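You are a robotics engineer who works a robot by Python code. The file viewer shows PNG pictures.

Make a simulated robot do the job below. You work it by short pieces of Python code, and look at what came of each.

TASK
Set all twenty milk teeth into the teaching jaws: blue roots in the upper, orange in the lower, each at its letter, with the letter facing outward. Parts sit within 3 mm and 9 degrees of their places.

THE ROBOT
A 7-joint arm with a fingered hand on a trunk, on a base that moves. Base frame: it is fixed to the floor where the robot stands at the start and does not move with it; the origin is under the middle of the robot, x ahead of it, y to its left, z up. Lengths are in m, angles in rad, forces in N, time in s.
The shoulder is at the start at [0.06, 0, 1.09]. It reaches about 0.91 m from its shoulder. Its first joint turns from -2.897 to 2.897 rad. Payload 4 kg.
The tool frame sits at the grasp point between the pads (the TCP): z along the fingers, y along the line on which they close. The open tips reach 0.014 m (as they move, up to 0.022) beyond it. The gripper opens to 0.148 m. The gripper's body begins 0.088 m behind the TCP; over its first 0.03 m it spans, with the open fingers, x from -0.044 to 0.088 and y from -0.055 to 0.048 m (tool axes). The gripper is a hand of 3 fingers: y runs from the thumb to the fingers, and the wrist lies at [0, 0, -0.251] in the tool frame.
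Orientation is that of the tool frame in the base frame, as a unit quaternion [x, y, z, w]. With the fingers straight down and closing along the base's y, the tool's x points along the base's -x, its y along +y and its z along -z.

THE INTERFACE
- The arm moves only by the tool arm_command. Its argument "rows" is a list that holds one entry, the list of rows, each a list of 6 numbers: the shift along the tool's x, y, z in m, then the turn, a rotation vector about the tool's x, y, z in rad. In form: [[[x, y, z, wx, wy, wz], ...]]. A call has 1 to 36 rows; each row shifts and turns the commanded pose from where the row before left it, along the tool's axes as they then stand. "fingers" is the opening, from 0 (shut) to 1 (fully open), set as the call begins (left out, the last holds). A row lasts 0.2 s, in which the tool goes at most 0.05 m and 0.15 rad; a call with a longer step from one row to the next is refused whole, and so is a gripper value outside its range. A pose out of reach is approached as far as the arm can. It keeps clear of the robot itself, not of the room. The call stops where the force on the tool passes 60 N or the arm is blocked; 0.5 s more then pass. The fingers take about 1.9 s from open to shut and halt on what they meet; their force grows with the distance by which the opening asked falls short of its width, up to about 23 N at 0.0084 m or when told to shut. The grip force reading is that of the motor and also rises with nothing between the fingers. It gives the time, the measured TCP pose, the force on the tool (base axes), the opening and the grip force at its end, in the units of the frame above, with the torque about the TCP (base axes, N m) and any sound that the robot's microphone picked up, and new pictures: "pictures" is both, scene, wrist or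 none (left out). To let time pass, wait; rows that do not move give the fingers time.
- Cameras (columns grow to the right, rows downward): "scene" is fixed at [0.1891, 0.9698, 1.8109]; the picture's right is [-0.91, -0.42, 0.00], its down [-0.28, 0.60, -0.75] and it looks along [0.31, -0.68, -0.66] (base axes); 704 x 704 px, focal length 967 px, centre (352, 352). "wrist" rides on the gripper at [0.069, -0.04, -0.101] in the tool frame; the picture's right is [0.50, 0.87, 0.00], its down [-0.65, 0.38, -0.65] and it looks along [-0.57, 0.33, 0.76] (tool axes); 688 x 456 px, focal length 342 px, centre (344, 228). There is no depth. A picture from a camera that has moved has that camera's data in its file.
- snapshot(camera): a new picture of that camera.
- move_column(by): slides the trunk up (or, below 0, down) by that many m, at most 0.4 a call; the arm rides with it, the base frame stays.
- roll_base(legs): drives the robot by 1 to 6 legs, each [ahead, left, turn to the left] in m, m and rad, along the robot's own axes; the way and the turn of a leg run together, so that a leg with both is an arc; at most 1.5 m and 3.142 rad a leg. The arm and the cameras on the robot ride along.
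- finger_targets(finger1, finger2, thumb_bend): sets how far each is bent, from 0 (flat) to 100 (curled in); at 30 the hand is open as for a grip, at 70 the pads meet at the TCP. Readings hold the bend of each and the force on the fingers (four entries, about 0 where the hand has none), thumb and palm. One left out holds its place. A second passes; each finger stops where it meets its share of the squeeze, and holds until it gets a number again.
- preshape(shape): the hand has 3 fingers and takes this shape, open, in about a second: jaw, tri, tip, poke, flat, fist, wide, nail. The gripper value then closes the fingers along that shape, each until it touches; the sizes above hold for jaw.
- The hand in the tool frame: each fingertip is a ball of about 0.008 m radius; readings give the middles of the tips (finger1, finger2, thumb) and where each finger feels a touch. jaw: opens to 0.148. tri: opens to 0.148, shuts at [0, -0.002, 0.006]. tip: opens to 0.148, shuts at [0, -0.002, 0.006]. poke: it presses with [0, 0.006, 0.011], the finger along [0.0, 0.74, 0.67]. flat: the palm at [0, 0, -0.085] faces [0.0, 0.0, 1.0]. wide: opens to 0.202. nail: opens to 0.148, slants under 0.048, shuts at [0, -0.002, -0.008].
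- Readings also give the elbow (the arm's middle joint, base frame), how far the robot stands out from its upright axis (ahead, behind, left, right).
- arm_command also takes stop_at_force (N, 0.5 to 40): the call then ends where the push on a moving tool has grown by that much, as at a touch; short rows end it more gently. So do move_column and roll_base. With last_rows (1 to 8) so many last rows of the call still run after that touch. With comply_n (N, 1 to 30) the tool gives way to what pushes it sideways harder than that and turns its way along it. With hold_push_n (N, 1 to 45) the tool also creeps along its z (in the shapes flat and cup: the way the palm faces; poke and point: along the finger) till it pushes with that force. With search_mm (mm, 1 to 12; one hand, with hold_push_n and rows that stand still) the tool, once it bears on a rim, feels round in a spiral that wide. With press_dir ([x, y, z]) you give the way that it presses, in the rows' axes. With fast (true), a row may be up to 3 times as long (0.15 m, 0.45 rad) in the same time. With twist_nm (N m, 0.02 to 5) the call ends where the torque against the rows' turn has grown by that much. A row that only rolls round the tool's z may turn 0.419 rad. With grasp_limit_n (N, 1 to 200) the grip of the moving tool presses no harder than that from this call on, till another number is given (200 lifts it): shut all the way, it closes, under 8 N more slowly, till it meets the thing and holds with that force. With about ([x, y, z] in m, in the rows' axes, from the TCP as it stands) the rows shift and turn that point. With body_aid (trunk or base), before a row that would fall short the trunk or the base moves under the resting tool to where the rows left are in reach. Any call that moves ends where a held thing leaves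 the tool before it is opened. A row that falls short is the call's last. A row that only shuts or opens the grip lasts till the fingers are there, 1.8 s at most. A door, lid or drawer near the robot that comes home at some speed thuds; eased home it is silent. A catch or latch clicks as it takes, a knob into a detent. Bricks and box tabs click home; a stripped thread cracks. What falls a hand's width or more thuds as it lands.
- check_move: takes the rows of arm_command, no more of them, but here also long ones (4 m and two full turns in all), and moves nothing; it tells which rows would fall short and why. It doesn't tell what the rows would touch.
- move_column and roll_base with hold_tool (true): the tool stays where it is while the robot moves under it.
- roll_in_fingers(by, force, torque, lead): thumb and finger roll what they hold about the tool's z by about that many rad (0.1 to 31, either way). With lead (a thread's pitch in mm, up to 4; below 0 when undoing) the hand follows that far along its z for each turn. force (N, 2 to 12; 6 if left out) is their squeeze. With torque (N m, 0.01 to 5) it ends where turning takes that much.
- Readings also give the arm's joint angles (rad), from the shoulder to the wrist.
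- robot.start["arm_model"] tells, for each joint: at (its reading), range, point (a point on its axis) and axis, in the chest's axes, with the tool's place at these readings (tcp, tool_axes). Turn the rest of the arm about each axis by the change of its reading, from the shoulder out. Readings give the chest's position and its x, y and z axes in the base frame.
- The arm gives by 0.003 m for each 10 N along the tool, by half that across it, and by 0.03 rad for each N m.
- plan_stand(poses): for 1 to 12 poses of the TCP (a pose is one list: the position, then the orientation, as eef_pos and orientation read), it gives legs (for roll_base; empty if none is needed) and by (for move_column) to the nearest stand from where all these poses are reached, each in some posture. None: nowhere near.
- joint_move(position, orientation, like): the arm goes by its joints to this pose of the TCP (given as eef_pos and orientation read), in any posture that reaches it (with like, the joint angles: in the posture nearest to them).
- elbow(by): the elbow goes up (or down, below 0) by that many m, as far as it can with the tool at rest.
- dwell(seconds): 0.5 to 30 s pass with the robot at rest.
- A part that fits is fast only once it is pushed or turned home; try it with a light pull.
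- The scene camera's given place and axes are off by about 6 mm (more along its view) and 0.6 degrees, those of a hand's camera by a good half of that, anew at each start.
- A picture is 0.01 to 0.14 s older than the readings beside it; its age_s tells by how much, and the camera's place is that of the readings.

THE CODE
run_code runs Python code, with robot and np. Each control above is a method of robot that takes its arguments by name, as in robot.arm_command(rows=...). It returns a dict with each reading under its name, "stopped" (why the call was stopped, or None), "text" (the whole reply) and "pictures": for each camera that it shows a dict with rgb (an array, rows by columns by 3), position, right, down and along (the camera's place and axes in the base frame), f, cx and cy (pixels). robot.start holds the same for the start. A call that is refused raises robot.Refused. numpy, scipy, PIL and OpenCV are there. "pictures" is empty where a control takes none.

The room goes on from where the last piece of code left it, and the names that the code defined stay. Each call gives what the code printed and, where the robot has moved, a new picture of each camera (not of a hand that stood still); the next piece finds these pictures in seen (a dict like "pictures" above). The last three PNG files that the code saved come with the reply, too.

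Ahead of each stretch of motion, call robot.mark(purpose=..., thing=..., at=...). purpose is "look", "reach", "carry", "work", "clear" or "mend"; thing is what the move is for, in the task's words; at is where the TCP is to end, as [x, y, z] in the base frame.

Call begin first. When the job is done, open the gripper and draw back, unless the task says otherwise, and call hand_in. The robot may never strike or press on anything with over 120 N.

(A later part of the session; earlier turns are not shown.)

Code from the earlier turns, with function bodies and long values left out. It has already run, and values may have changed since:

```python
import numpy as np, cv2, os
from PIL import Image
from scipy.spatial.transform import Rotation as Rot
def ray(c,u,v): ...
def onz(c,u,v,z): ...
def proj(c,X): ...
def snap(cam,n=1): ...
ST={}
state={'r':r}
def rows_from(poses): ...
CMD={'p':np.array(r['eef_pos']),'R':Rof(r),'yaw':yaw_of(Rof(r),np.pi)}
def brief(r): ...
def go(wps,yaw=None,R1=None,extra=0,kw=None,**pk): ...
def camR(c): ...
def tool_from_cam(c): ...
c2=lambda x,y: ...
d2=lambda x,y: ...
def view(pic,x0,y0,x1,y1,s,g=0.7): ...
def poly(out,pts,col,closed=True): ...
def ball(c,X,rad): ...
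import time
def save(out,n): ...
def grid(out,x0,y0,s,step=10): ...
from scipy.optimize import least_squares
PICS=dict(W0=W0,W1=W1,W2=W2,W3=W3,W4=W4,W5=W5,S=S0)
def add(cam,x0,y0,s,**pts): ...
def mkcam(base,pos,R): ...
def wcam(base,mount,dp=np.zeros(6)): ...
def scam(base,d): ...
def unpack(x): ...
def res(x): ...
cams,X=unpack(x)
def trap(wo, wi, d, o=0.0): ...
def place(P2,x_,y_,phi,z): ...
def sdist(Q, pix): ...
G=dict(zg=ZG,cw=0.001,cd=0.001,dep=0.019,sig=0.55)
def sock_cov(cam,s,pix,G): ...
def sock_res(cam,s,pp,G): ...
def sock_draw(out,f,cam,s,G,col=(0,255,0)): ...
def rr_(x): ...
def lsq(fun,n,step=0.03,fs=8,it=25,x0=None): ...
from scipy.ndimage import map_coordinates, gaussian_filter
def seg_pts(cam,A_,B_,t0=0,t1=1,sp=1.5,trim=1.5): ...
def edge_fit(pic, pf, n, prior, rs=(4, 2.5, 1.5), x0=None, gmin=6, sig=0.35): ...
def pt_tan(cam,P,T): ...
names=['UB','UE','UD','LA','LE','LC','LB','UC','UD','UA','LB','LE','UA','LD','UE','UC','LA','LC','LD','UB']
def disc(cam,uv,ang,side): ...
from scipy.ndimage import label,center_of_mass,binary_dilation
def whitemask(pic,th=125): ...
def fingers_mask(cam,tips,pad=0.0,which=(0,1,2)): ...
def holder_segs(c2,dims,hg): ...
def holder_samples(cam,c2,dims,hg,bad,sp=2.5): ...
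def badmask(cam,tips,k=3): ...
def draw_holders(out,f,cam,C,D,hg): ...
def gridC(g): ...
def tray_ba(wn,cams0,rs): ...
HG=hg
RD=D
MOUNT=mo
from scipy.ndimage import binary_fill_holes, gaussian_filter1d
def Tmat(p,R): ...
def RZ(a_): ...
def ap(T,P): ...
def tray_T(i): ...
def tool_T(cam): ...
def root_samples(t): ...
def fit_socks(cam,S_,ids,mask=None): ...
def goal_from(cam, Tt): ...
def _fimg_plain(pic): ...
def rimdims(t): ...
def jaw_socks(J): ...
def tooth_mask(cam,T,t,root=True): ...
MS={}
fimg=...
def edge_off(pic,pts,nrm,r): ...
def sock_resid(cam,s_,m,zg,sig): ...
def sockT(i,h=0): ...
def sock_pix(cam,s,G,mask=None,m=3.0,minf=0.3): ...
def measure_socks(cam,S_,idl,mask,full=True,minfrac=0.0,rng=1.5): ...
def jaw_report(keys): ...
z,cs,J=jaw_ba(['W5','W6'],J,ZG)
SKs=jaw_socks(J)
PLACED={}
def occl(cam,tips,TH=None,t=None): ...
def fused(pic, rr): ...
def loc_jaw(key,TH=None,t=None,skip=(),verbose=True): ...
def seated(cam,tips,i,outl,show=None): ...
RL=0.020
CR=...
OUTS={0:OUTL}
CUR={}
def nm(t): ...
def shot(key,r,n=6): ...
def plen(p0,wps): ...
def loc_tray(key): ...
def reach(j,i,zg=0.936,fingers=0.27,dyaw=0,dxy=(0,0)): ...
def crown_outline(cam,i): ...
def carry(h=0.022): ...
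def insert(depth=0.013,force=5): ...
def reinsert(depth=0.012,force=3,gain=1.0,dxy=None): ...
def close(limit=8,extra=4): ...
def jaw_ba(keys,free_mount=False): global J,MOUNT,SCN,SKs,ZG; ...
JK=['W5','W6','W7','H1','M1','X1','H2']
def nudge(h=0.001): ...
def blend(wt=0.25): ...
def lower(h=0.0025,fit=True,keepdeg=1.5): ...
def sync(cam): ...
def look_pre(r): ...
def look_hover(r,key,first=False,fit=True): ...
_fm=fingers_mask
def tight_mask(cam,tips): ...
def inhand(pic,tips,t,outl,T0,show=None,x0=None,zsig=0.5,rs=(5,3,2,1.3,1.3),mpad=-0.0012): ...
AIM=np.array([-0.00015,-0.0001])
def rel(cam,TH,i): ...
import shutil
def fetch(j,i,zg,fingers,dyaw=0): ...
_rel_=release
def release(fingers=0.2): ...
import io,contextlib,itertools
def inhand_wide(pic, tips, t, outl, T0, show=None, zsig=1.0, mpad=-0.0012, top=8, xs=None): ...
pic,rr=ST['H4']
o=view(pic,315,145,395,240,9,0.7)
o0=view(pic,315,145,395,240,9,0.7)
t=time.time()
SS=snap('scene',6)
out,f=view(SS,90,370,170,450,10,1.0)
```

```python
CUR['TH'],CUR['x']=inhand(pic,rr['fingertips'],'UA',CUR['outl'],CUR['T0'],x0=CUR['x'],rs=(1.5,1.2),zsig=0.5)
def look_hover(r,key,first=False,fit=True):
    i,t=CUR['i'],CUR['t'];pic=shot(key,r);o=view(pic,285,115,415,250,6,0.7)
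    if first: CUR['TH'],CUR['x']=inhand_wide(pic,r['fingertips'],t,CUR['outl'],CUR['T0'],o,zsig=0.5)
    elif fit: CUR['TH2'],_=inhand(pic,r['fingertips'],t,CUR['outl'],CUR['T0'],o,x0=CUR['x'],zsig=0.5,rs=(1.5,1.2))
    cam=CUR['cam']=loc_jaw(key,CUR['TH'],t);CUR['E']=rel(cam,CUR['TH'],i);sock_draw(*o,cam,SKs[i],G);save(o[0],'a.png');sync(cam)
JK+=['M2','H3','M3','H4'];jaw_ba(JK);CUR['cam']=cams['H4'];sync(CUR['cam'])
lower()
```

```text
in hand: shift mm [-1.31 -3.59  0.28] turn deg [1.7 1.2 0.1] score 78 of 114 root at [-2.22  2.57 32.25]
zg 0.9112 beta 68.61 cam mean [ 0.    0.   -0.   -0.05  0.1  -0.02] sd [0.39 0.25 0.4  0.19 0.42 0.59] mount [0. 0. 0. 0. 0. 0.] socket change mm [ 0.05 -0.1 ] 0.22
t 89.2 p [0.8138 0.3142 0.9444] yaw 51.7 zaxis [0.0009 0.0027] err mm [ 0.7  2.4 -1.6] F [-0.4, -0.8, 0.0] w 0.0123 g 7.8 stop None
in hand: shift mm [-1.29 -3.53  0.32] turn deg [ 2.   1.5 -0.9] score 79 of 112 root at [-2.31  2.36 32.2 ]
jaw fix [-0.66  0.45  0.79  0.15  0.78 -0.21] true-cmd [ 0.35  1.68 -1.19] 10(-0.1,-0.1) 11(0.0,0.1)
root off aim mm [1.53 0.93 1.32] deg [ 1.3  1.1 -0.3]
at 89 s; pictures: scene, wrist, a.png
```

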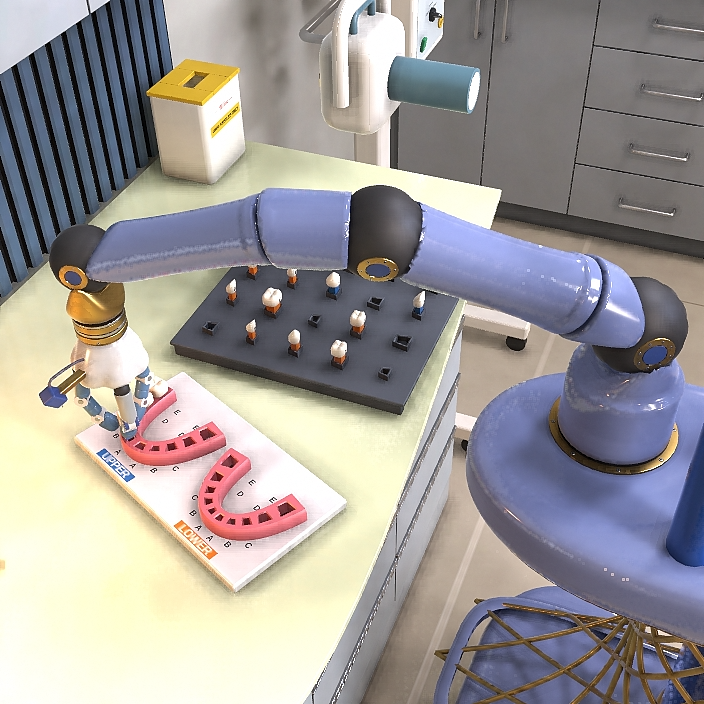

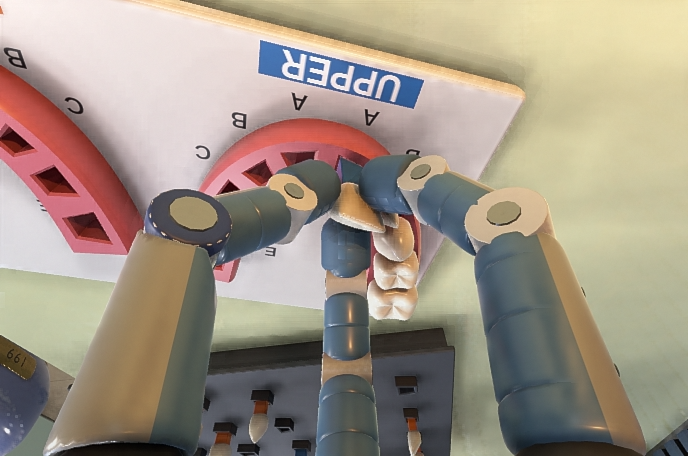

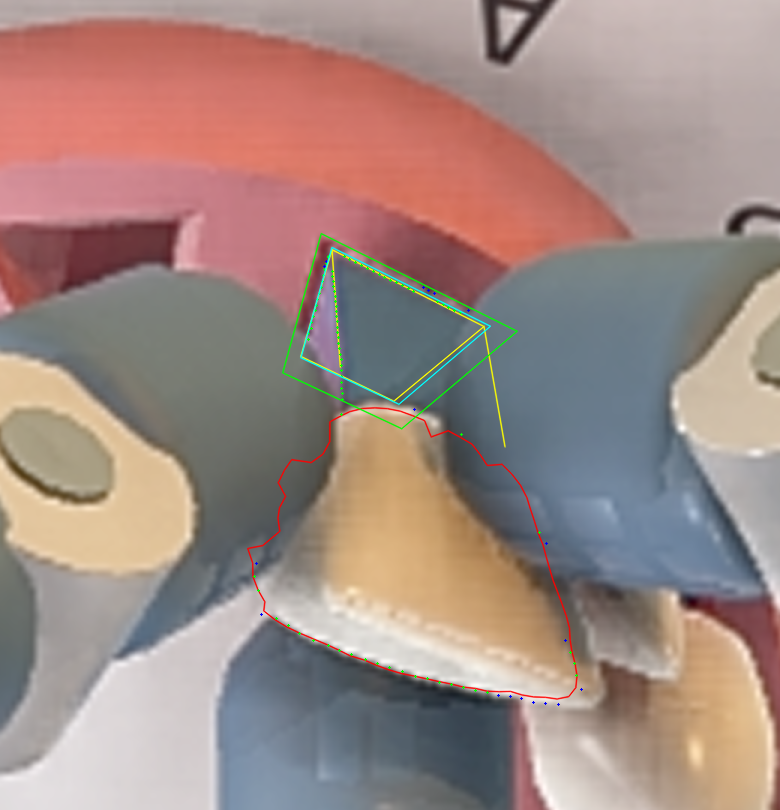

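```python
def crown_outline(cam,i):
    T=tray_T(i);md,ll,h=CR[names[i]];k=names[i][1];cc=proj(cam,ap(T,np.array([0,0,RL+0.62*h]))).astype(int)
    I=gaussian_filter(cam['rgb'].astype(float),(0.6,0.6,0));ref=np.percentile(I[cc[1]-8:cc[1]+8,cc[0]-8:cc[0]+8].min(2),70)
    m=(I.min(2)>0.52*ref)&(I[...,0]>=I[...,2]-10)
    lim=np.zeros(m.shape,np.uint8);box=np.array([[sx*ll*0.58,sy*md*0.58,RL+sz*h] for sx in(-1,1) for sy in(-1,1) for sz in(-0.05,1.2)])
    cv2.fillConvexPoly(lim,cv2.convexHull(proj(cam,ap(T,box)).astype(np.int32)),1)
    m=cv2.morphologyEx((m&(lim>0)).astype(np.uint8),cv2.MORPH_OPEN,np.ones((3,3),np.uint8));L,n=label(m);m=(L==L[cc[1],cc[0]]).astype(np.uint8)
    hm=np.zeros_like(m);cv2.fillConvexPoly(hm,cv2.convexHull(cv2.findNonZero(m)),1)
    ct=max(cv2.findContours(hm,cv2.RETR_EXTERNAL,cv2.CHAIN_APPROX_NONE)[0],key=len)[:,0].astype(float)+0.5
    ct=gaussian_filter1d(ct,1.5,axis=0,mode='wrap')[::2]
    for it in range(2):
        tg=np.roll(ct,-1,0)-np.roll(ct,1,0);tg/=np.linalg.norm(tg,axis=1)[:,None];nr=np.c_[tg[:,1],-tg[:,0]]
        off,st=edge_off(cam,ct,nr,1.5);ok=(st>25)&(np.abs(off-np.median(off))<1.1);ct=ct+nr*np.where(ok,off,np.median(off))[:,None]
    Ti=np.linalg.inv(T);P=[];Tn=[]
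    for u,t in zip(ct,tg):
        p,d=ray(cam,*u);s=np.linspace(0.09,0.18,400)[:,None];Q=ap(Ti,p+d*s);zz=(Q[:,2]-RL)/h
        tx=np.ones_like(zz) if k in 'DE' else np.clip(1.45-1.25*zz,0.2,1);ty=tx if k=='C' else 1;x0=0 if k in 'DEC' else 0.15*ll*np.clip(zz,0,1)
        g=np.abs((Q[:,0]-x0)/(ll/2*tx))**2.6+np.abs(Q[:,1]/(md/2*ty))**2.6+np.abs(2*zz-1)**(5 if k in 'DEC' else 8);P.append(s[g.argmin(),0])
        Tn.append(Ti[:3,:3]@(cam['right']*t[0]+cam['down']*t[1]))
    dep=gaussian_filter1d(np.array(P),1.0,mode='wrap');P=np.array([ap(Ti,ray(cam,*u)[0]+ray(cam,*u)[1]*s) for u,s in zip(ct,dep)])
    return P,np.array(Tn),ok
CUR['outl']=OUTS[4]=crown_outline(cams['P4'],12)
o0=view(PICS['P4'],300,150,390,240,6,0.7);poly(o0[0],o0[1](proj(cams['P4'],ap(tray_T(12),OUTS[4][0]))),(255,0,0));outs=[np.pad(o0[0],((0,30),(0,0),(0,0)))]
for k in ('H4','M4'):
    pic,rr=ST[k];o=view(pic,315,145,395,240,6,0.7);inhand_wide(pic,rr['fingertips'],'UA',OUTS[4],CUR['T0'],o,zsig=0.5,mpad=0.0003);outs.append(o[0])
save(np.hstack(outs),'a.png')
o=view(PICS['M4'],325,148,375,190,14,0.6);o2=view(PICS['H4'],325,148,375,190,14,0.6);save(np.hstack([o2[0],o[0]]),'b.png')
```

```text
alt in hand: shift mm [-1.3  -2.6   0.13] turn deg [-0.7  1.6 -1.8] score 57 of 92 root at [-2.39  2.67 32.4 ]
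  alt in hand: shift mm [-1.29 -2.61  0.14] turn deg [-0.6  1.6 -1.7] score 56 of 92 root at [-2.39  2.67 32.39]
in hand: shift mm [-1.28 -2.62  0.13] turn deg [-0.6  1.6 -2. ] score 58 of 95 root at [-2.4   2.66 32.4 ]
  alt in hand: shift mm [-1.08 -3.2   0.61] turn deg [ 4.5  0.  -4.5] score 70 of 100 root at [-1.36  0.86 31.86]
  alt in hand: shift mm [-1.08 -3.23  0.62] turn deg [ 4.6  0.  -4.4] score 70 of 99 root at [-1.35  0.85 31.85]
in hand: shift mm [-1.08 -3.22  0.61] turn deg [ 4.5  0.  -4.5] score 70 of 99 root at [-1.35  0.85 31.85]
at 89 s; pictures: a.png, b.png
```

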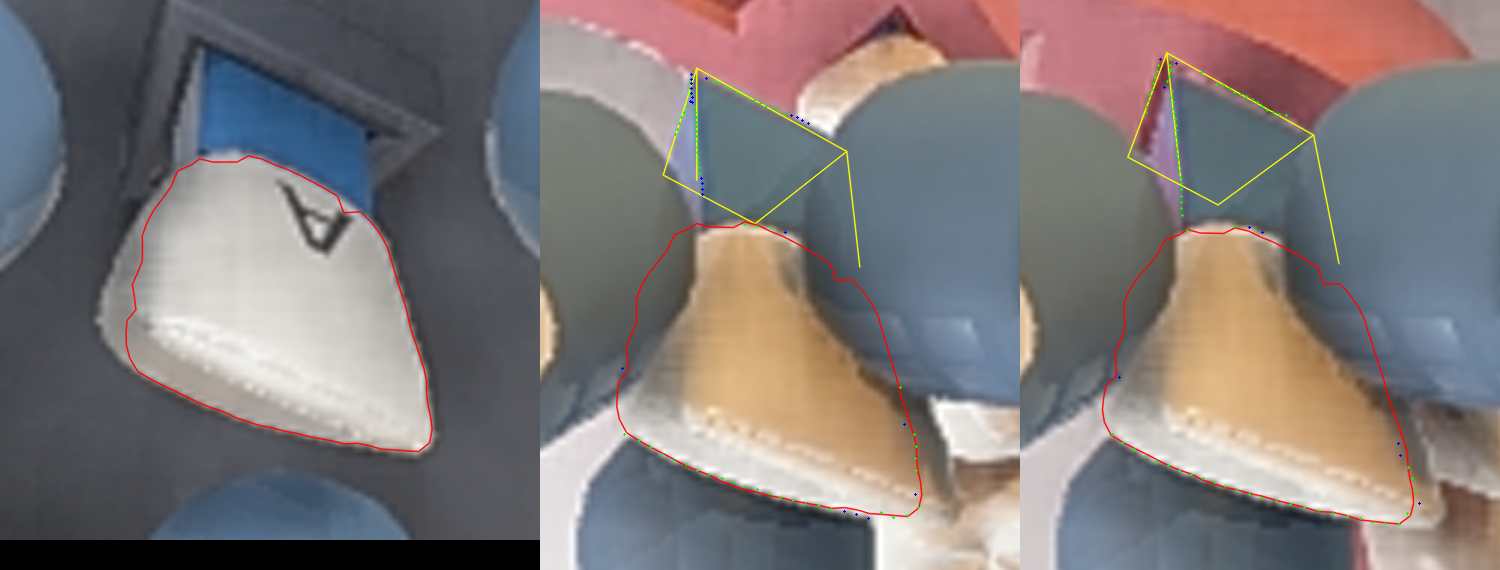

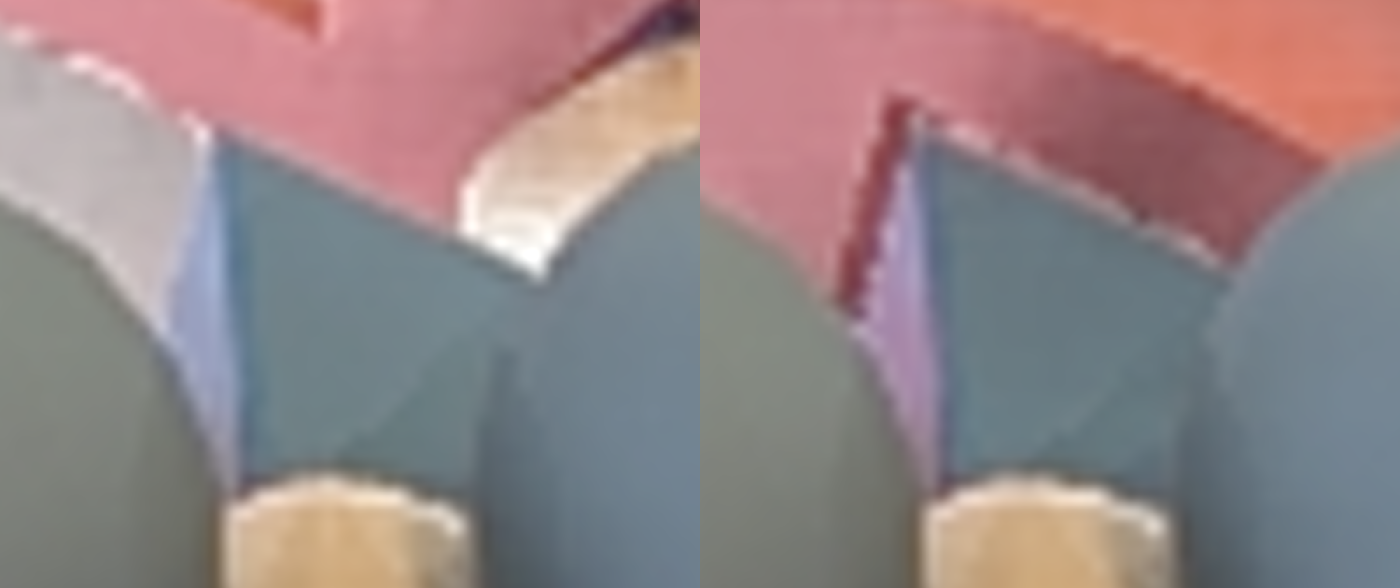

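```python
def crown_outline(cam,i):
    T=tray_T(i);md,ll,h=CR[names[i]];k=names[i][1];cc=proj(cam,ap(T,np.array([0,0,RL+0.62*h]))).astype(int)
    I=gaussian_filter(cam['rgb'].astype(float),(0.6,0.6,0));bg=np.median(I[95:125,300:390],axis=(0,1))
    rootish=binary_dilation((I[...,0]-I[...,2]>0.33*I[...,0]+8)|(I[...,2]-I[...,0]>0.3*I[...,2]),iterations=1)
    m=(I[...,0]>bg[0]*1.3+6)&(I[...,0]>=I[...,2]-3)&~rootish
    lim=np.zeros(m.shape,np.uint8);box=np.array([[sx*ll*0.58,sy*md*0.58,RL+sz*h] for sx in(-1,1) for sy in(-1,1) for sz in(-0.02,1.2)])
    cv2.fillConvexPoly(lim,cv2.convexHull(proj(cam,ap(T,box)).astype(np.int32)),1)
    m=cv2.morphologyEx((m&(lim>0)).astype(np.uint8),cv2.MORPH_OPEN,cv2.getStructuringElement(cv2.MORPH_ELLIPSE,(7,7)));L,n=label(m);m=(L==L[cc[1],cc[0]]).astype(np.uint8)
    hm=np.zeros_like(m);cv2.fillConvexPoly(hm,cv2.convexHull(cv2.findNonZero(m)),1)
    ct=max(cv2.findContours(hm,cv2.RETR_EXTERNAL,cv2.CHAIN_APPROX_NONE)[0],key=len)[:,0].astype(float)+0.5
    ct=gaussian_filter1d(ct,1.2,axis=0,mode='wrap')[::2];q=dict(rgb=cam['rgb'],fi2=gaussian_filter(255*(cam['rgb']/255.)**0.45,(0.4,0.4,0))*1.5)
    for it in range(2):
        tg=np.roll(ct,-1,0)-np.roll(ct,1,0);tg/=np.linalg.norm(tg,axis=1)[:,None];nr=np.c_[tg[:,1],-tg[:,0]]
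        off,st=edge_off(q,ct,nr,1.3);ok=(st>20)&(np.abs(off-np.median(off))<1.2);ct=ct+nr*np.where(ok,off,np.median(off))[:,None]
    Ti=np.linalg.inv(T);P=[];Tn=[]
    for u,t in zip(ct,tg):
        p,d=ray(cam,*u);s=np.linspace(0.09,0.18,400)[:,None];Q=ap(Ti,p+d*s);zz=(Q[:,2]-RL)/h
        tx=np.ones_like(zz) if k in 'DE' else np.clip(1.45-1.25*zz,0.2,1);ty=tx if k=='C' else 1;x0=0 if k in 'DEC' else 0.1*ll*np.clip(zz,0,1)
        g=np.abs((Q[:,0]-x0)/(ll/2*tx))**2.6+np.abs(Q[:,1]/(md/2*ty))**2.6+np.abs(2*zz-1)**(5 if k in 'DEC' else 8);P.append(s[g.argmin(),0])
        Tn.append(Ti[:3,:3]@(cam['right']*t[0]+cam['down']*t[1]))
    dep=gaussian_filter1d(np.array(P),1.0,mode='wrap');P=np.array([ap(Ti,ray(cam,*u)[0]+ray(cam,*u)[1]*s) for u,s in zip(ct,dep)])
    return P,np.array(Tn),ok
CUR['outl']=OUTS[4]=crown_outline(cams['P4'],12)
# hand-picked corners
Ti=np.linalg.inv(tray_T(12))
for z_ in (0.034,0.036,0.038,0.040): print(z_,[(ap(Ti,onz(cams['P4'],300+x_/6,150+y_/6,HG['z']+z_))*1e3).round(1) for x_,y_ in [(148,322),(430,443)]])
A3,B3=[ap(Ti,onz(cams['P4'],300+x_/6,150+y_/6,HG['z']+0.037)) for x_,y_ in [(148,322),(430,443)]]
cam=wcam(PICS['H4'],MOUNT);TT=tool_T(cam);V=np.c_[trap(*RD['UA']),np.zeros(4)];piv=np.array([0,0,0.027])
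def TXm(x): R=Rot.from_rotvec(np.radians(x[3:6])).as_matrix();return CUR['T0']@Tmat(piv-R@piv+x[:3]*1e-3,R)
def ld(T,P,Q,u):
    a_,b_=proj(cam,ap(T,np.array([P,Q])));n=np.array([b_[1]-a_[1],a_[0]-b_[0]]);return (np.array(u)-a_)@n/np.linalg.norm(n)
pz=lambda x_,y_:(325+x_/14,148+y_/14)
def fman(x):
    T=TT@TXm(x)
    return np.r_[(proj(cam,ap(T,A3))-(315+(685-540)/6,145+412/6))/0.8,(proj(cam,ap(T,B3))-(315+(1440-1020)/6,145+517/6))/0.6,(proj(cam,ap(T,V[0]))-pz(216,122))/0.4,
      ld(T,V[0],V[1],pz(535,274))/0.3,ld(T,V[0],V[0]+[0,0,0.01],pz(243,480))/0.3,ld(T,V[0],V[3],pz(165,315))/0.5,x[2]/0.5,x[0]/1.0]
sm=least_squares(fman,np.zeros(6));print('manual',sm.x.round(2),sm.fun.round(1),TXm(sm.x)[:3,3]*1e3)
o0=view(PICS['P4'],300,150,390,240,6,0.7);poly(o0[0],o0[1](proj(cams['P4'],ap(tray_T(12),OUTS[4][0]))),(255,0,0));outs=[np.pad(o0[0],((0,30),(0,0),(0,0)))]
for k in ('H4','M4'):
    pic,rr=ST[k];o=view(pic,315,145,395,240,6,0.7);inhand(pic,rr['fingertips'],'UA',OUTS[4],CUR['T0'],o,x0=sm.x,rs=(1.5,1.2),mpad=0.0003);outs.append(o[0])
save(np.hstack(outs),'a.png')
```

```text
0.034 [array([-0.1,  7.4, 34. ]), array([  0.2, -12.7,  34. ])]
0.036 [array([ 1.2,  8. , 36. ]), array([  1.6, -11.7,  36. ])]
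0.038 [array([ 2.6,  8.6, 38. ]), array([  3. , -10.6,  38. ])]
0.04 [array([ 4. ,  9.3, 40. ]), array([ 4.3, -9.6, 40. ])]
manual [-3.31 -0.88  1.67 23.48  2.55  0.38] [ -2.2  11.5 -11.2  -7.2  -7.3  13.5  -2.9 -20.1  10.4   3.3  -3.3] [ -4.871  -10.1072  28.639 ]
in hand: shift mm [-3.   -0.35  0.4 ] turn deg [ 9.1 12.9 -2.1] score 24 of 68 root at [-9.29 -4.22 31.13]
in hand: shift mm [-2.84 -0.14  0.37] turn deg [ 8.8 11.7 -2.4] score 16 of 70 root at [-8.54 -4.31 31.3 ]
at 89 s; pictures: a.png
```

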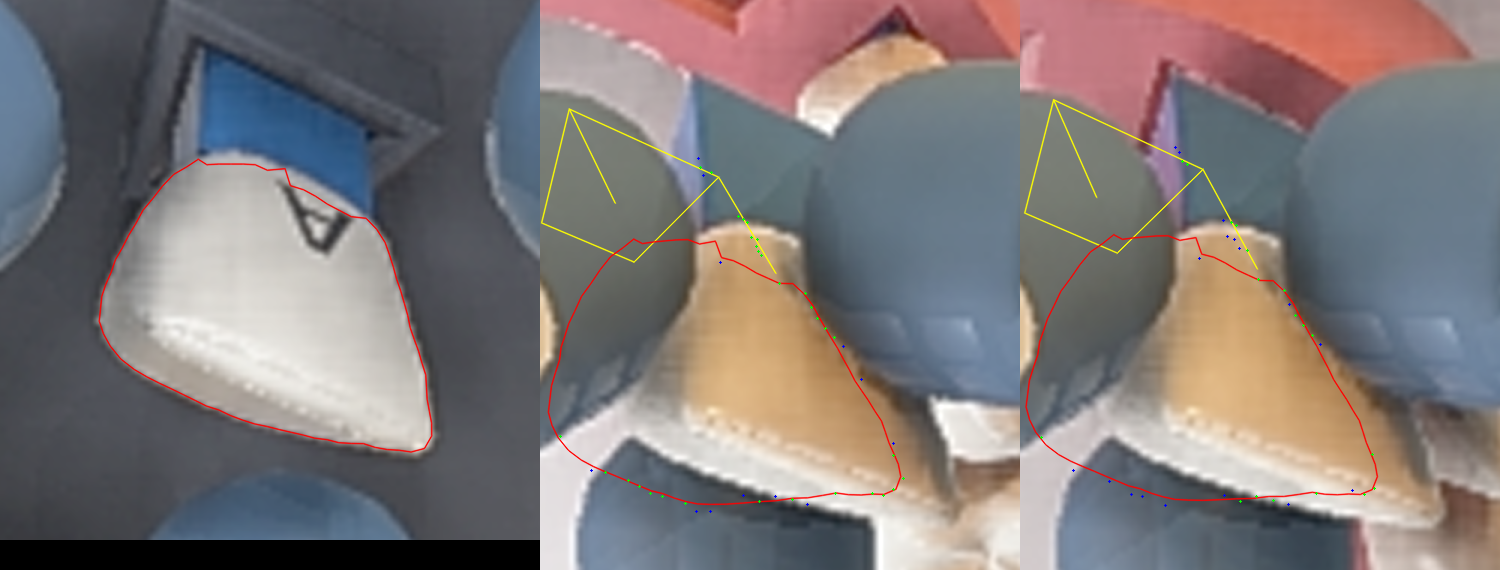

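```python
import inspect
CR['UA'][2]=0.019
def crown_outline(cam,i):
    T=tray_T(i);md,ll,h=CR[names[i]];k=names[i][1];cc=proj(cam,ap(T,np.array([0,0,RL+0.62*h]))).astype(int)
    I=gaussian_filter(cam['rgb'].astype(float),(0.5,0.5,0));bg=np.median(I[95:125,300:390],axis=(0,1))
    rootish=(I[...,0]-I[...,2]>0.3*I[...,0]+8)
    m=(I[...,0]>bg[0]*1.3+6)&(I[...,0]>=I[...,2]-3)&~rootish
    lim=np.zeros(m.shape,np.uint8);box=np.array([[sx*ll*0.58,sy*md*0.58,RL+sz*h] for sx in(-1,1) for sy in(-1,1) for sz in(-0.15,1.2)])
    cv2.fillConvexPoly(lim,cv2.convexHull(proj(cam,ap(T,box)).astype(np.int32)),1)
    m=cv2.morphologyEx((m&(lim>0)).astype(np.uint8),cv2.MORPH_OPEN,cv2.getStructuringElement(cv2.MORPH_ELLIPSE,(7,7)));L,n=label(m);m=(L==L[cc[1],cc[0]]).astype(np.uint8)
    # upper rim of the crown: bright part only (the root's side can look grey)
    ys=np.nonzero(m)[0];top=np.zeros_like(m,bool);top[:int(ys.min()+0.22*(ys.max()-ys.min()))]=True;ref=np.percentile(I[...,1][m>0],70)
    m[top&(I[...,1]<0.62*ref)]=0
    hm=np.zeros_like(m);cv2.fillConvexPoly(hm,cv2.convexHull(cv2.findNonZero(m)),1)
    ct=max(cv2.findContours(hm,cv2.RETR_EXTERNAL,cv2.CHAIN_APPROX_NONE)[0],key=len)[:,0].astype(float)+0.5
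    ct=gaussian_filter1d(ct,1.2,axis=0,mode='wrap')[::2];q=dict(rgb=cam['rgb'],fi2=gaussian_filter(255*(cam['rgb']/255.)**0.45,(0.4,0.4,0))*1.5)
    for it in range(2):
        tg=np.roll(ct,-1,0)-np.roll(ct,1,0);tg/=np.linalg.norm(tg,axis=1)[:,None];nr=np.c_[tg[:,1],-tg[:,0]]
        off,st=edge_off(q,ct,nr,1.5);ok=(st>20)&(np.abs(off-np.median(off))<1.5);ct=ct+nr*np.where(ok,off,np.median(off))[:,None]
    Ti=np.linalg.inv(T);P=[];Tn=[]
    for u,t in zip(ct,tg):
        p,d=ray(cam,*u);s=np.linspace(0.09,0.18,400)[:,None];Q=ap(Ti,p+d*s);zz=(Q[:,2]-RL)/h
        tx=np.ones_like(zz) if k in 'DE' else np.clip(1.45-1.25*zz,0.2,1);ty=tx if k=='C' else 1;x0=0 if k in 'DEC' else 0.2*ll*np.clip(zz,0,1)
        g=np.abs((Q[:,0]-x0)/(ll/2*tx))**2.6+np.abs(Q[:,1]/(md/2*ty))**2.6+np.abs(2*zz-1)**(5 if k in 'DEC' else 8);P.append(s[g.argmin(),0])
        Tn.append(Ti[:3,:3]@(cam['right']*t[0]+cam['down']*t[1]))
    dep=gaussian_filter1d(np.array(P),1.0,mode='wrap');P=np.array([ap(Ti,ray(cam,*u)[0]+ray(cam,*u)[1]*s) for u,s in zip(ct,dep)])
    return P,np.array(Tn),ok
def inhand(pic,tips,t,outl,T0,show=None,x0=None,zsig=0.5,rs=(5,3,2,1.3,1.3),mpad=-0.0004,quiet=False):
    cam=wcam(pic,MOUNT);TT=tool_T(cam);Pc,Tc,okc=outl;Pr,Tr,tag,V=root_samples(t);piv=np.array([0,0,0.027])
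    def TX(x):
        R=Rot.from_rotvec(np.radians(x[3:6])).as_matrix();return T0@Tmat(piv-R@piv+x[:3]*1e-3,R)
    fm=_fm(cam,tips,mpad,(0,2));fm2=_fm(cam,tips,-0.0012,(0,2));x=np.zeros(6) if x0 is None else x0
    for r_ in rs:
        T=TT@TX(x);uc=proj(cam,ap(T,Pc));ur=proj(cam,ap(T,Pr));cp=ap(np.linalg.inv(T),cam['position']);vis=[]
        for k in range(4):
            e=V[(k+1)%4]-V[k];n_=np.array([e[1],-e[0],0]);v=cp-V[k];vis.append(n_@v/np.linalg.norm(n_)/np.linalg.norm(v)>0.05)
        vv=np.array(vis+[vis[k] or vis[k-1] for k in range(4)])[tag];hull=cv2.convexHull(uc.astype(np.float32))
        dc=np.array([cv2.pointPolygonTest(hull,(float(u[0]),float(u[1])),True) for u in ur])
        near=(np.linalg.norm(ur-proj(cam,ap(T,V[1])),axis=1)<5)&(tag!=0);ui=ur.astype(int)
        kr=vv&(dc<-2)&~np.where(tag==5,fm2[ui[:,1],ui[:,0]],fm[ui[:,1],ui[:,0]])&~near;kc=okc&~fm[uc[:,1].astype(int),uc[:,0].astype(int)]
        P=np.vstack([Pc[kc],Pr[kr]]);Tn=np.vstack([Tc[kc],Tr[kr]])
        def pf(x):
            T=TT@TX(x);return pt_tan(cam,ap(T,P),Tn@T[:3,:3].T)
        x,tg,e=edge_fit(pic,pf,6,lambda x:np.r_[x[0]/1.2,x[1]/3,x[2]/zsig,x[3:5]/5,x[5]/8],rs=(r_,),x0=x,gmin=8)
    sc_=np.sum(np.exp(-0.5*(e/0.45)**2));n=len(P);T=TX(x);inhand.score=sc_-0.4*n
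    if not quiet: print('in hand: shift mm',x[:3].round(2),'turn deg',x[3:].round(1),'score %.0f of %d'%(sc_,n),'root at',(T[:3,3]*1e3).round(2))
    if show is not None:
        out,f=show;W_=TT@T;poly(out,f(proj(cam,ap(W_,V))),(255,255,0))
        for k in range(2): poly(out,f(proj(cam,ap(W_,np.array([V[k],V[k]+[0,0,0.016]])))),(255,255,0),False)
        poly(out,f(proj(cam,ap(W_,Pc))),(255,0,0))
        for q,ee in zip(tg,e): cv2.circle(out,tuple(f(q).astype(int)),1,(0,255,0) if abs(ee)<0.6 else (0,0,255),-1)
    return T,x
def inhand_wide(pic,tips,t,outl,T0,show=None,zsig=0.5,mpad=-0.0004,top=10):
    cam=wcam(pic,MOUNT);TT=tool_T(cam);Pc,Tc,okc=outl;Pr,Tr,tag,V=root_samples(t);piv=np.array([0,0,0.027]);fm=_fm(cam,tips,-0.0008,(0,2))
    I=gaussian_filter(fimg(pic),(0.7,0.7,0));gx=cv2.Sobel(I,cv2.CV_64F,1,0)/8;gy=cv2.Sobel(I,cv2.CV_64F,0,1)/8
    kr=(tag==0)|((tag==5)&(Pr[:,2]<0.014)&(Pr[:,2]>0.003));P=np.vstack([Pc[okc],Pr[kr]]);Tn=np.vstack([Tc[okc],Tr[kr]]);rng=np.random.default_rng(0)
    def TX(x):
        R=Rot.from_rotvec(np.radians(x[3:6])).as_matrix();return T0@Tmat(piv-R@piv+x[:3]*1e-3,R)
    def score(x):
        T=TT@TX(x);uv,tg=pt_tan(cam,ap(T,P),Tn@T[:3,:3].T);ij=uv.astype(int);g=np.linalg.norm(gx[ij[:,1],ij[:,0]]*tg[:,1:]-gy[ij[:,1],ij[:,0]]*tg[:,:1],axis=1)
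        return np.sum(np.where(fm[ij[:,1],ij[:,0]],0.45,np.minimum(g,18)/18))
    sd=np.array([1.0,2.0,0.5,4,3,5]);X=rng.normal(size=(4000,6))*sd+[-0.4,-1,0,0,1,0];S_=np.array([score(x) for x in X])
    for it in range(3):
        o=np.argsort(-S_)[:60];X2=np.repeat(X[o],25,0)+rng.normal(size=(1500,6))*sd*0.25/(it+1);X=np.vstack([X[o],X2]);S_=np.array([score(x) for x in X])
    st=[]
    for k in np.argsort(-S_):
        if all(np.linalg.norm((X[k]-q)/sd)>0.6 for q in st): st.append(X[k])
        if len(st)>=top: break
    R_=[]
    for x0 in st: T,x=inhand(pic,tips,t,outl,T0,x0=x0,zsig=zsig,rs=(2,1.5,1.2),mpad=mpad,quiet=True);R_.append((inhand.score,x))
    R_.sort(key=lambda q:-q[0]);alt=[q for q in R_ if np.linalg.norm((q[1]-R_[0][1])/sd)>0.4][:1]
    for q in alt: print('  next best by %.0f:'%(R_[0][0]-q[0]),q[1].round(1))
    return inhand(pic,tips,t,outl,T0,show,x0=R_[0][1],zsig=zsig,rs=(1.2,),mpad=mpad)
CUR['outl']=OUTS[4]=crown_outline(cams['P4'],12)
A3,B3=[ap(Ti,onz(cams['P4'],300+x_/6,150+y_/6,HG['z']+0.039)) for x_,y_ in [(148,322),(430,443)]]
def fman(x):
    T=TT@TXm(x)
    return np.r_[(proj(cam,ap(T,A3))-(315+(685-540)/6,145+412/6))/0.8,(proj(cam,ap(T,B3))-(315+(1440-1020)/6,145+517/6))/0.6,(proj(cam,ap(T,V[1]))-pz(216,122))/0.4,
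      ld(T,V[0],V[1],pz(535,274))/0.3,ld(T,V[1],V[1]+[0,0,0.01],pz(243,480))/0.3,ld(T,V[1],V[2],pz(165,315))/0.5,x[2]/0.5,x[0]/1.0]
sm=least_squares(fman,np.zeros(6));print('manual',sm.x.round(2),sm.fun.round(1),TXm(sm.x)[:3,3]*1e3)
o0=view(PICS['P4'],300,150,390,240,6,0.7);poly(o0[0],o0[1](proj(cams['P4'],ap(tray_T(12),OUTS[4][0]))),(255,0,0));outs=[np.pad(o0[0],((0,30),(0,0),(0,0)))]
for k in ('H4','M4'):
    pic,rr=ST[k];o=view(pic,315,145,395,240,6,0.7);inhand(pic,rr['fingertips'],'UA',OUTS[4],CUR['T0'],o,x0=sm.x,rs=(1.5,1.2));outs.append(o[0])
inhand_wide(*ST['H4'][:1],ST['H4'][1]['fingertips'],'UA',OUTS[4],CUR['T0'])
save(np.hstack(outs),'a.png')
```

```text
manual [-1.35 -4.3   0.46  3.58  0.86  0.84] [-0.6  0.4 -1.1 -0.7 -0.7  0.6  0.4 -1.5  0.3  0.9 -1.3] [-2.1108  2.3854 32.0306]
in hand: shift mm [-1.34 -4.3   0.3 ] turn deg [3.2 0.9 2. ] score 83 of 104 root at [-2.14  2.58 32.2 ]
in hand: shift mm [-1.53 -4.41  0.12] turn deg [3.8 0.9 0.8] score 80 of 104 root at [-2.31  2.42 32.36]
in hand: shift mm [-1.34 -4.29  0.3 ] turn deg [3.2 0.9 1.9] score 82 of 104 root at [-2.13  2.58 32.2 ]
at 89 s; pictures: a.png
```

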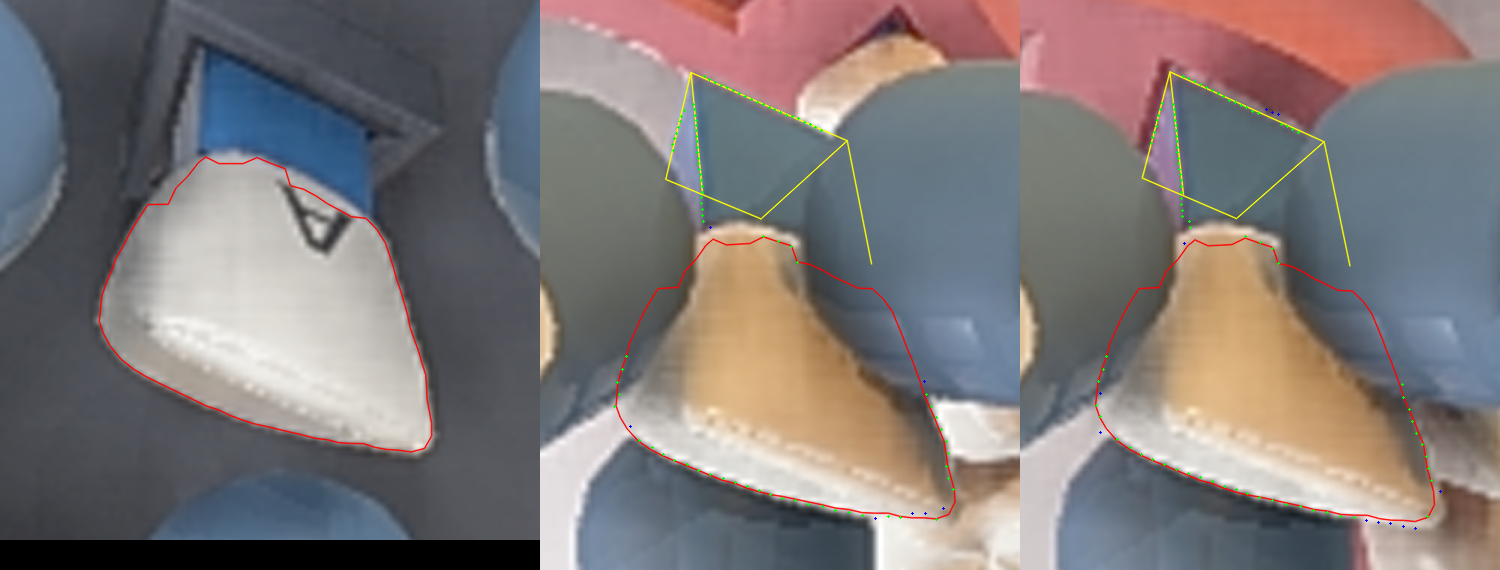

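```python
ZB=0.8915
def board_xy(P):
    be=J[0];ev=np.array([np.cos(be),np.sin(be)]);eu=np.array([np.sin(be),-np.cos(be)]);Q=P[...,:2]-[0.7,0.3];return Q@eu,Q@ev
print([np.round(board_xy(np.array(q)),4) for q in [(0.8294,0.1571),(0.5222,0.274),onz(cams['S'],60+703/4,360+925/4,ZB),onz(cams['S'],60+60/4,360+308/4,ZB)]])
def board_ortho(cam,tips,held=None,res=0.0004):
    xs=np.arange(0.52,0.92,res);ys=np.arange(0.15,0.48,res);X,Y=np.meshgrid(xs,ys,indexing='ij');P=np.stack([X,Y,np.full_like(X,ZB)],-1)
    d=P-cam['position'];zz=d@cam['along'];uv=proj(cam,P).astype(np.float32)-0.5;I=cam['rgb'].astype(np.float32)
    pink=(I[...,0]-I[...,1]>0.22*I[...,0])&(I[...,2]>0.62*I[...,1])
    bad=binary_dilation(pink,iterations=3)|binary_dilation(occl(cam,tips,*(held or (None,None))),iterations=4)
    g=cv2.remap(np.log(I.mean(2)+12),uv[...,0],uv[...,1],cv2.INTER_CUBIC);b_=cv2.remap(bad.astype(np.uint8),uv[...,0],uv[...,1],cv2.INTER_NEAREST,borderValue=1)>0
    u,v=board_xy(P);b_|=(zz<0.05)|(-d[...,2]/np.linalg.norm(d,axis=-1)<0.5)|(u<BB[0])|(u>BB[1])|(v<BB[2])|(v>BB[3])
    return (gaussian_filter(g,0.8)-gaussian_filter(g,8)).astype(np.float32),b_,P
BB=(-0.153,0.168,-0.083,0.103)
def track(camA,tipsA,camB,tipsB,held=None):
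    A,ba,P=board_ortho(camA,tipsA,held);B,bb,_=board_ortho(camB,tipsB,held);hw=13;sr=8
    okm=cv2.erode((~ba&~bb).astype(np.uint8),np.ones((2*hw+3,2*hw+3),np.uint8))
    pts=cv2.goodFeaturesToTrack(A,40,0.12,18,mask=okm,blockSize=2*hw-5);out=[]
    for x_,y_ in ([] if pts is None else pts[:,0].astype(int)):
        T=A[y_-hw:y_+hw+1,x_-hw:x_+hw+1];W_=B[y_-hw-sr:y_+hw+sr+1,x_-hw-sr:x_+hw+sr+1]
        if T.std()<0.06 or W_.shape!=(2*(hw+sr)+1,)*2: continue
        C_=cv2.matchTemplate(W_,T,cv2.TM_CCOEFF_NORMED);a_,b_=np.unravel_index(C_.argmax(),C_.shape)
        if C_[a_,b_]<0.85 or min(a_,b_)==0 or max(a_,b_)==2*sr: continue
        q=C_[a_-1:a_+2,b_-1:b_+2].astype(float);g=np.array([q[2,1]-q[0,1],q[1,2]-q[1,0]])/2;hxy=(q[2,2]+q[0,0]-q[0,2]-q[2,0])/4
        Hh=np.array([[q[2,1]+q[0,1]-2*q[1,1],hxy],[hxy,q[1,2]+q[1,0]-2*q[1,1]]]);dd=np.array([a_-sr,b_-sr])-np.linalg.solve(Hh,g)
        out.append((P[y_,x_],proj(camB,P[y_,x_]+np.r_[dd*0.0004,0])))
    return out
def loc_track(key,ref,TH=None,t=None):
    pic,rr=ST[key];x0=np.r_[fused(pic,rr),0,0,0];x=x0.copy();held=None if TH is None else (TH,t)
    dref=Rot.from_matrix(cams[ref]['tR']@tool_from_cam(ST[ref][0])[1].T).as_rotvec()*1e3*0.5;x0[3:]=dref
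    for it in range(2):
        F=track(cams[ref],ST[ref][1]['fingertips'],wcam(pic,MOUNT,x*1e-3),rr['fingertips'],held)
        if len(F)<3: print('few features',len(F));return None
        X=np.array([q[0] for q in F]);U=np.array([q[1] for q in F])
        def f(x):
            e=((proj(wcam(pic,MOUNT,x*1e-3),X)-U)/0.15).ravel();return np.r_[np.sign(e)*np.sqrt(2*np.log1p(e*e/2)),(x[:3]-x0[:3])/0.55,(x[3:]-x0[3:])/1.0]
        x=least_squares(f,x).x
    cam=cams[key]=wcam(pic,MOUNT,x*1e-3);e=proj(cam,X)-U
    print('tracked',len(F),'marks, rms px %.2f'%e.std(),'fix',(x-x0).round(2),'true-cmd',((cam['tp']-CMD['p'])*1e3).round(2));return cam
for k,ref,i,t in (('M1','H1',1,'UD'),('M2','H2',2,'UC'),('N2','H2',2,'UC'),('M3','H3',3,'UB'),('M4','H4',4,'UA')):
    old=cams[k]['tp'].copy();cam=loc_track(k,ref);print(k,'change from socket fix mm',((cam['tp']-old)*1e3).round(2))
CUR['TH'],CUR['x']=inhand(PICS['H4'],ST['H4'][1]['fingertips'],'UA',OUTS[4],CUR['T0'],x0=sm.x,rs=(1.5,1.2))
CUR['TH2'],_=inhand(PICS['M4'],ST['M4'][1]['fingertips'],'UA',OUTS[4],CUR['T0'],x0=sm.x,rs=(1.5,1.2))
CUR['cam']=cams['M4'];sync(CUR['cam']);blend(0.4)
```

```text
[array([ 0.1726, -0.0859]), array([-0.1561, -0.0891]), array([-0.164 ,  0.0956]), array([0.1726, 0.0938])]
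tracked 8 marks, rms px 0.08 fix [-0.12  0.24  0.35  0.2   0.17  0.05] true-cmd [ 19.21 -64.35   3.5 ]
M1 change from socket fix mm [-0.14  0.07 -0.2 ]
tracked 10 marks, rms px 0.05 fix [ 0.4   0.19 -0.41 -0.07 -0.09  0.54] true-cmd [ 19.06 -41.15   1.41]
M2 change from socket fix mm [ 0.02  0.07 -0.12]
tracked 10 marks, rms px 0.06 fix [ 0.24  0.45  0.95  0.39  0.28 -0.01] true-cmd [ 17.44 -39.74  -0.61]
N2 change from socket fix mm [ 0.11 -0.02  0.03]
tracked 10 marks, rms px 0.04 fix [ 0.36 -0.   -0.04 -0.07  0.1  -1.13] true-cmd [ 14.31 -21.51   1.34]
M3 change from socket fix mm [ 0.03 -0.08 -0.15]
tracked 7 marks, rms px 0.05 fix [-0.74  0.6   0.32  0.19  0.27  0.63] true-cmd [-0.08  0.15 -0.48]
M4 change from socket fix mm [-0.08  0.15 -0.48]
in hand: shift mm [-1.34 -4.3   0.3 ] turn deg [3.2 0.9 2. ] score 83 of 104 root at [-2.14  2.58 32.2 ]
in hand: shift mm [-1.53 -4.41  0.12] turn deg [3.8 0.9 0.8] score 80 of 104 root at [-2.31  2.42 32.36]
root off aim mm [1.63 1.11 0.82] deg [2.8 0.8 1.6]
at 89 s; pictures: none, as the robot has not moved
```

```python
def look_hover(r,key,first=False,fit=True):
    i,t=CUR['i'],CUR['t'];pic=shot(key,r);o=view(pic,285,115,415,250,5.5,0.7)
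    if first:
        CUR['TH'],CUR['x']=inhand_wide(pic,r['fingertips'],t,CUR['outl'],CUR['T0'],o);cam=loc_jaw(key,CUR['TH'],t)
        if i in MS[key]:   # tie the hand to the target socket itself
            s_=MS[key][i][0];dv=np.r_[(s_-SKs[i])[:2]*1e3,np.degrees(s_[2]-SKs[i][2])];print(' target socket seen at',dv.round(2),'part %.2f'%MS[key][i][3])
    else:
        if fit: CUR['TH2'],_=inhand(pic,r['fingertips'],t,CUR['outl'],CUR['T0'],o,x0=CUR['x'],rs=(1.5,1.2))
        cam=loc_track(key,'H%d'%i,CUR['TH'],t)
        if cam is None: cam=loc_jaw(key,CUR['TH'],t)
    CUR['cam']=cam;CUR['E']=rel(cam,CUR['TH'],i);sock_draw(*o,cam,SKs[i],G);save(o[0],'a.png');sync(cam)
def aimed(hs,E):
    # poses that put the root on the aim with its heading squared, at these heights
    i=CUR['i'];rv=Rot.from_matrix(E[:3,:3]).as_rotvec();rv[2]*=abs(rv[2])<np.radians(0.5);out=[]
    for hh in hs:
        Tt=sockT(i,hh)@Tmat(np.r_[AIM,0],Rot.from_rotvec(rv).as_matrix())@np.linalg.inv(CUR['TH']);p,R,yw=goal_from(CUR['cam'],Tt);out.append((p,R))
    return out,yw
def nudge(h=0.001):
    E=CUR['E'];h=min(h,E[2,3]) if E[2,3]>0.0005 else 0.0005;ps,yw=aimed([0.7*E[2,3]+0.3*h,h],E)
    r=robot.arm_command(rows=[rows_from([(CMD['p'],CMD['R'])]+ps)]);CMD.update(p=ps[-1][0],R=ps[-1][1],yaw=np.radians(yw));state['r']=r;brief(r);look_hover(r,'N%d'%CUR['i'],fit=False)
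def insert(depth=0.011,force=9):
    i=CUR['i'];E=CUR['E'];h=E[2,3];hs=([max(0.001,h-0.001)] if h>0.0015 or np.linalg.norm(E[:2,3])>0.0004 else [])+list(np.linspace(0,-depth,int(np.ceil(depth/0.003))+1))
    if h<0.001 and len(hs) and hs[0]>0: hs[0]=h
    ps,yw=aimed(hs,E);robot.mark(purpose="carry",thing=nm(CUR['t'])+' into its socket',at=ps[-1][0].round(4).tolist())
    r=robot.arm_command(rows=[rows_from([(CMD['p'],CMD['R'])]+ps)],stop_at_force=force);CMD.update(p=ps[-1][0].copy(),R=ps[-1][1],yaw=np.radians(yw));state['r']=r;brief(r)
    print(' forces',r['finger forces'])
    if r['stopped']: look_hover(r,'X%d'%i,fit=False);return False
    return True
def release(fingers=0.2):
    i=CUR['i'];robot.mark(purpose="clear",thing=nm(CUR['t']),at=CMD['p'].round(4).tolist())
    r=robot.arm_command(rows=[[[0.]*6]],fingers=fingers);state['r']=r;brief(r);PLACED[i]=CUR['j']
    pic=shot('R%d'%i,r);cam=loc_track('R%d'%i,'H%d'%i) or loc_jaw('R%d'%i);o=view(pic,265,110,435,250,4.5,0.7);x=seated(cam,r['fingertips'],i,CUR['outl'],o);save(o[0],'a.png');sync(cam);return 19-x[2]
nudge()
```

```text
t 89.9 p [0.8138 0.3121 0.9443] yaw 50.2 zaxis [ 0.0027 -0.001 ] err mm [0.5 0.4 0. ] F [0.1, -0.4, 0.4] w 0.012 g 7.8 stop None
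tracked 7 marks, rms px 0.04 fix [ 0.19  0.14  0.67  0.12 -0.04  0.2 ] true-cmd [ 0.37 -0.54  0.2 ]
root off aim mm [-0.21 -0.55  1.02] deg [2.9 0.9 0.1]
at 90 s; pictures: scene, wrist, a.png
```

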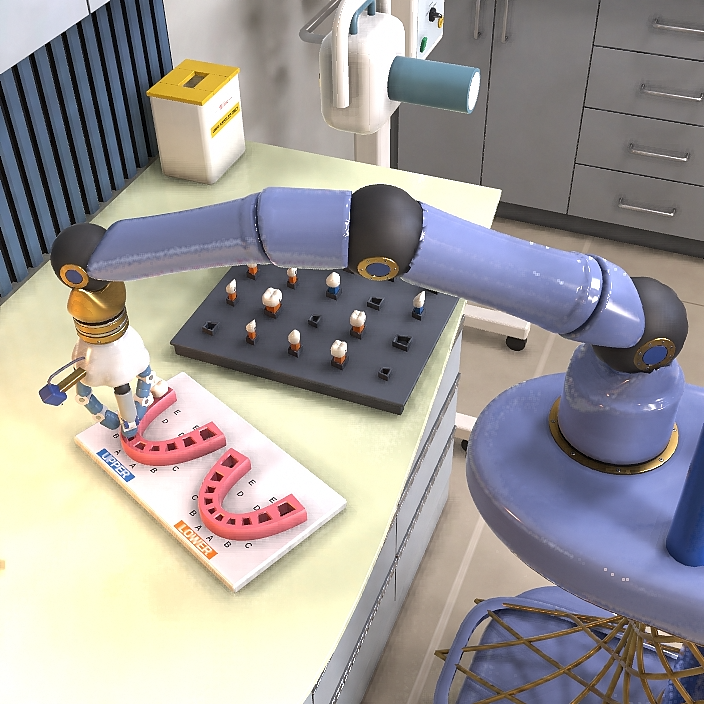

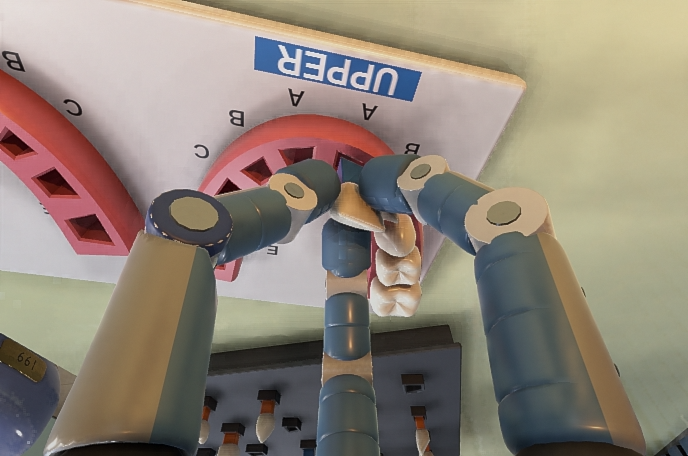

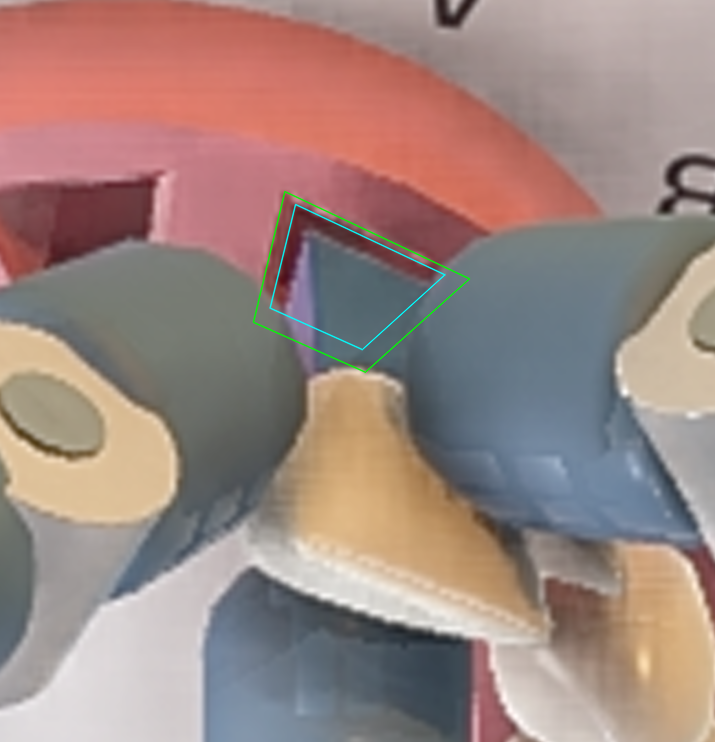

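```python
if insert(0.010): release(0.2)
```

```text
t 91.4 p [0.813  0.3122 0.9323] yaw 50.2 zaxis [ 0.0027 -0.001 ] err mm [-0.4  0.5 -1.2] F [-0.9, -1.2, -0.2] w 0.0117 g 7.5 stop None
 forces [7.7, 8.8, 0.0, 0.0, 4.2, 0.0]
t 92.6 p [0.8132 0.3126 0.9323] yaw 50.3 zaxis [ 0.0027 -0.001 ] err mm [-0.2  0.9 -1.2] F [-0.3, -0.2, -0.6] w 0.0299 g 0.1 stop None
tracked 7 marks, rms px 0.04 fix [ 0.45 -0.58  0.57  0.04  0.11  0.62] true-cmd [ 0.01  0.13 -0.21]
seated 4: root depth mm 19.2 xy [0.1 0. ] deg [ 0.1  0.4 -1.6] score 57 of 66
at 93 s; pictures: scene, wrist, a.png
```

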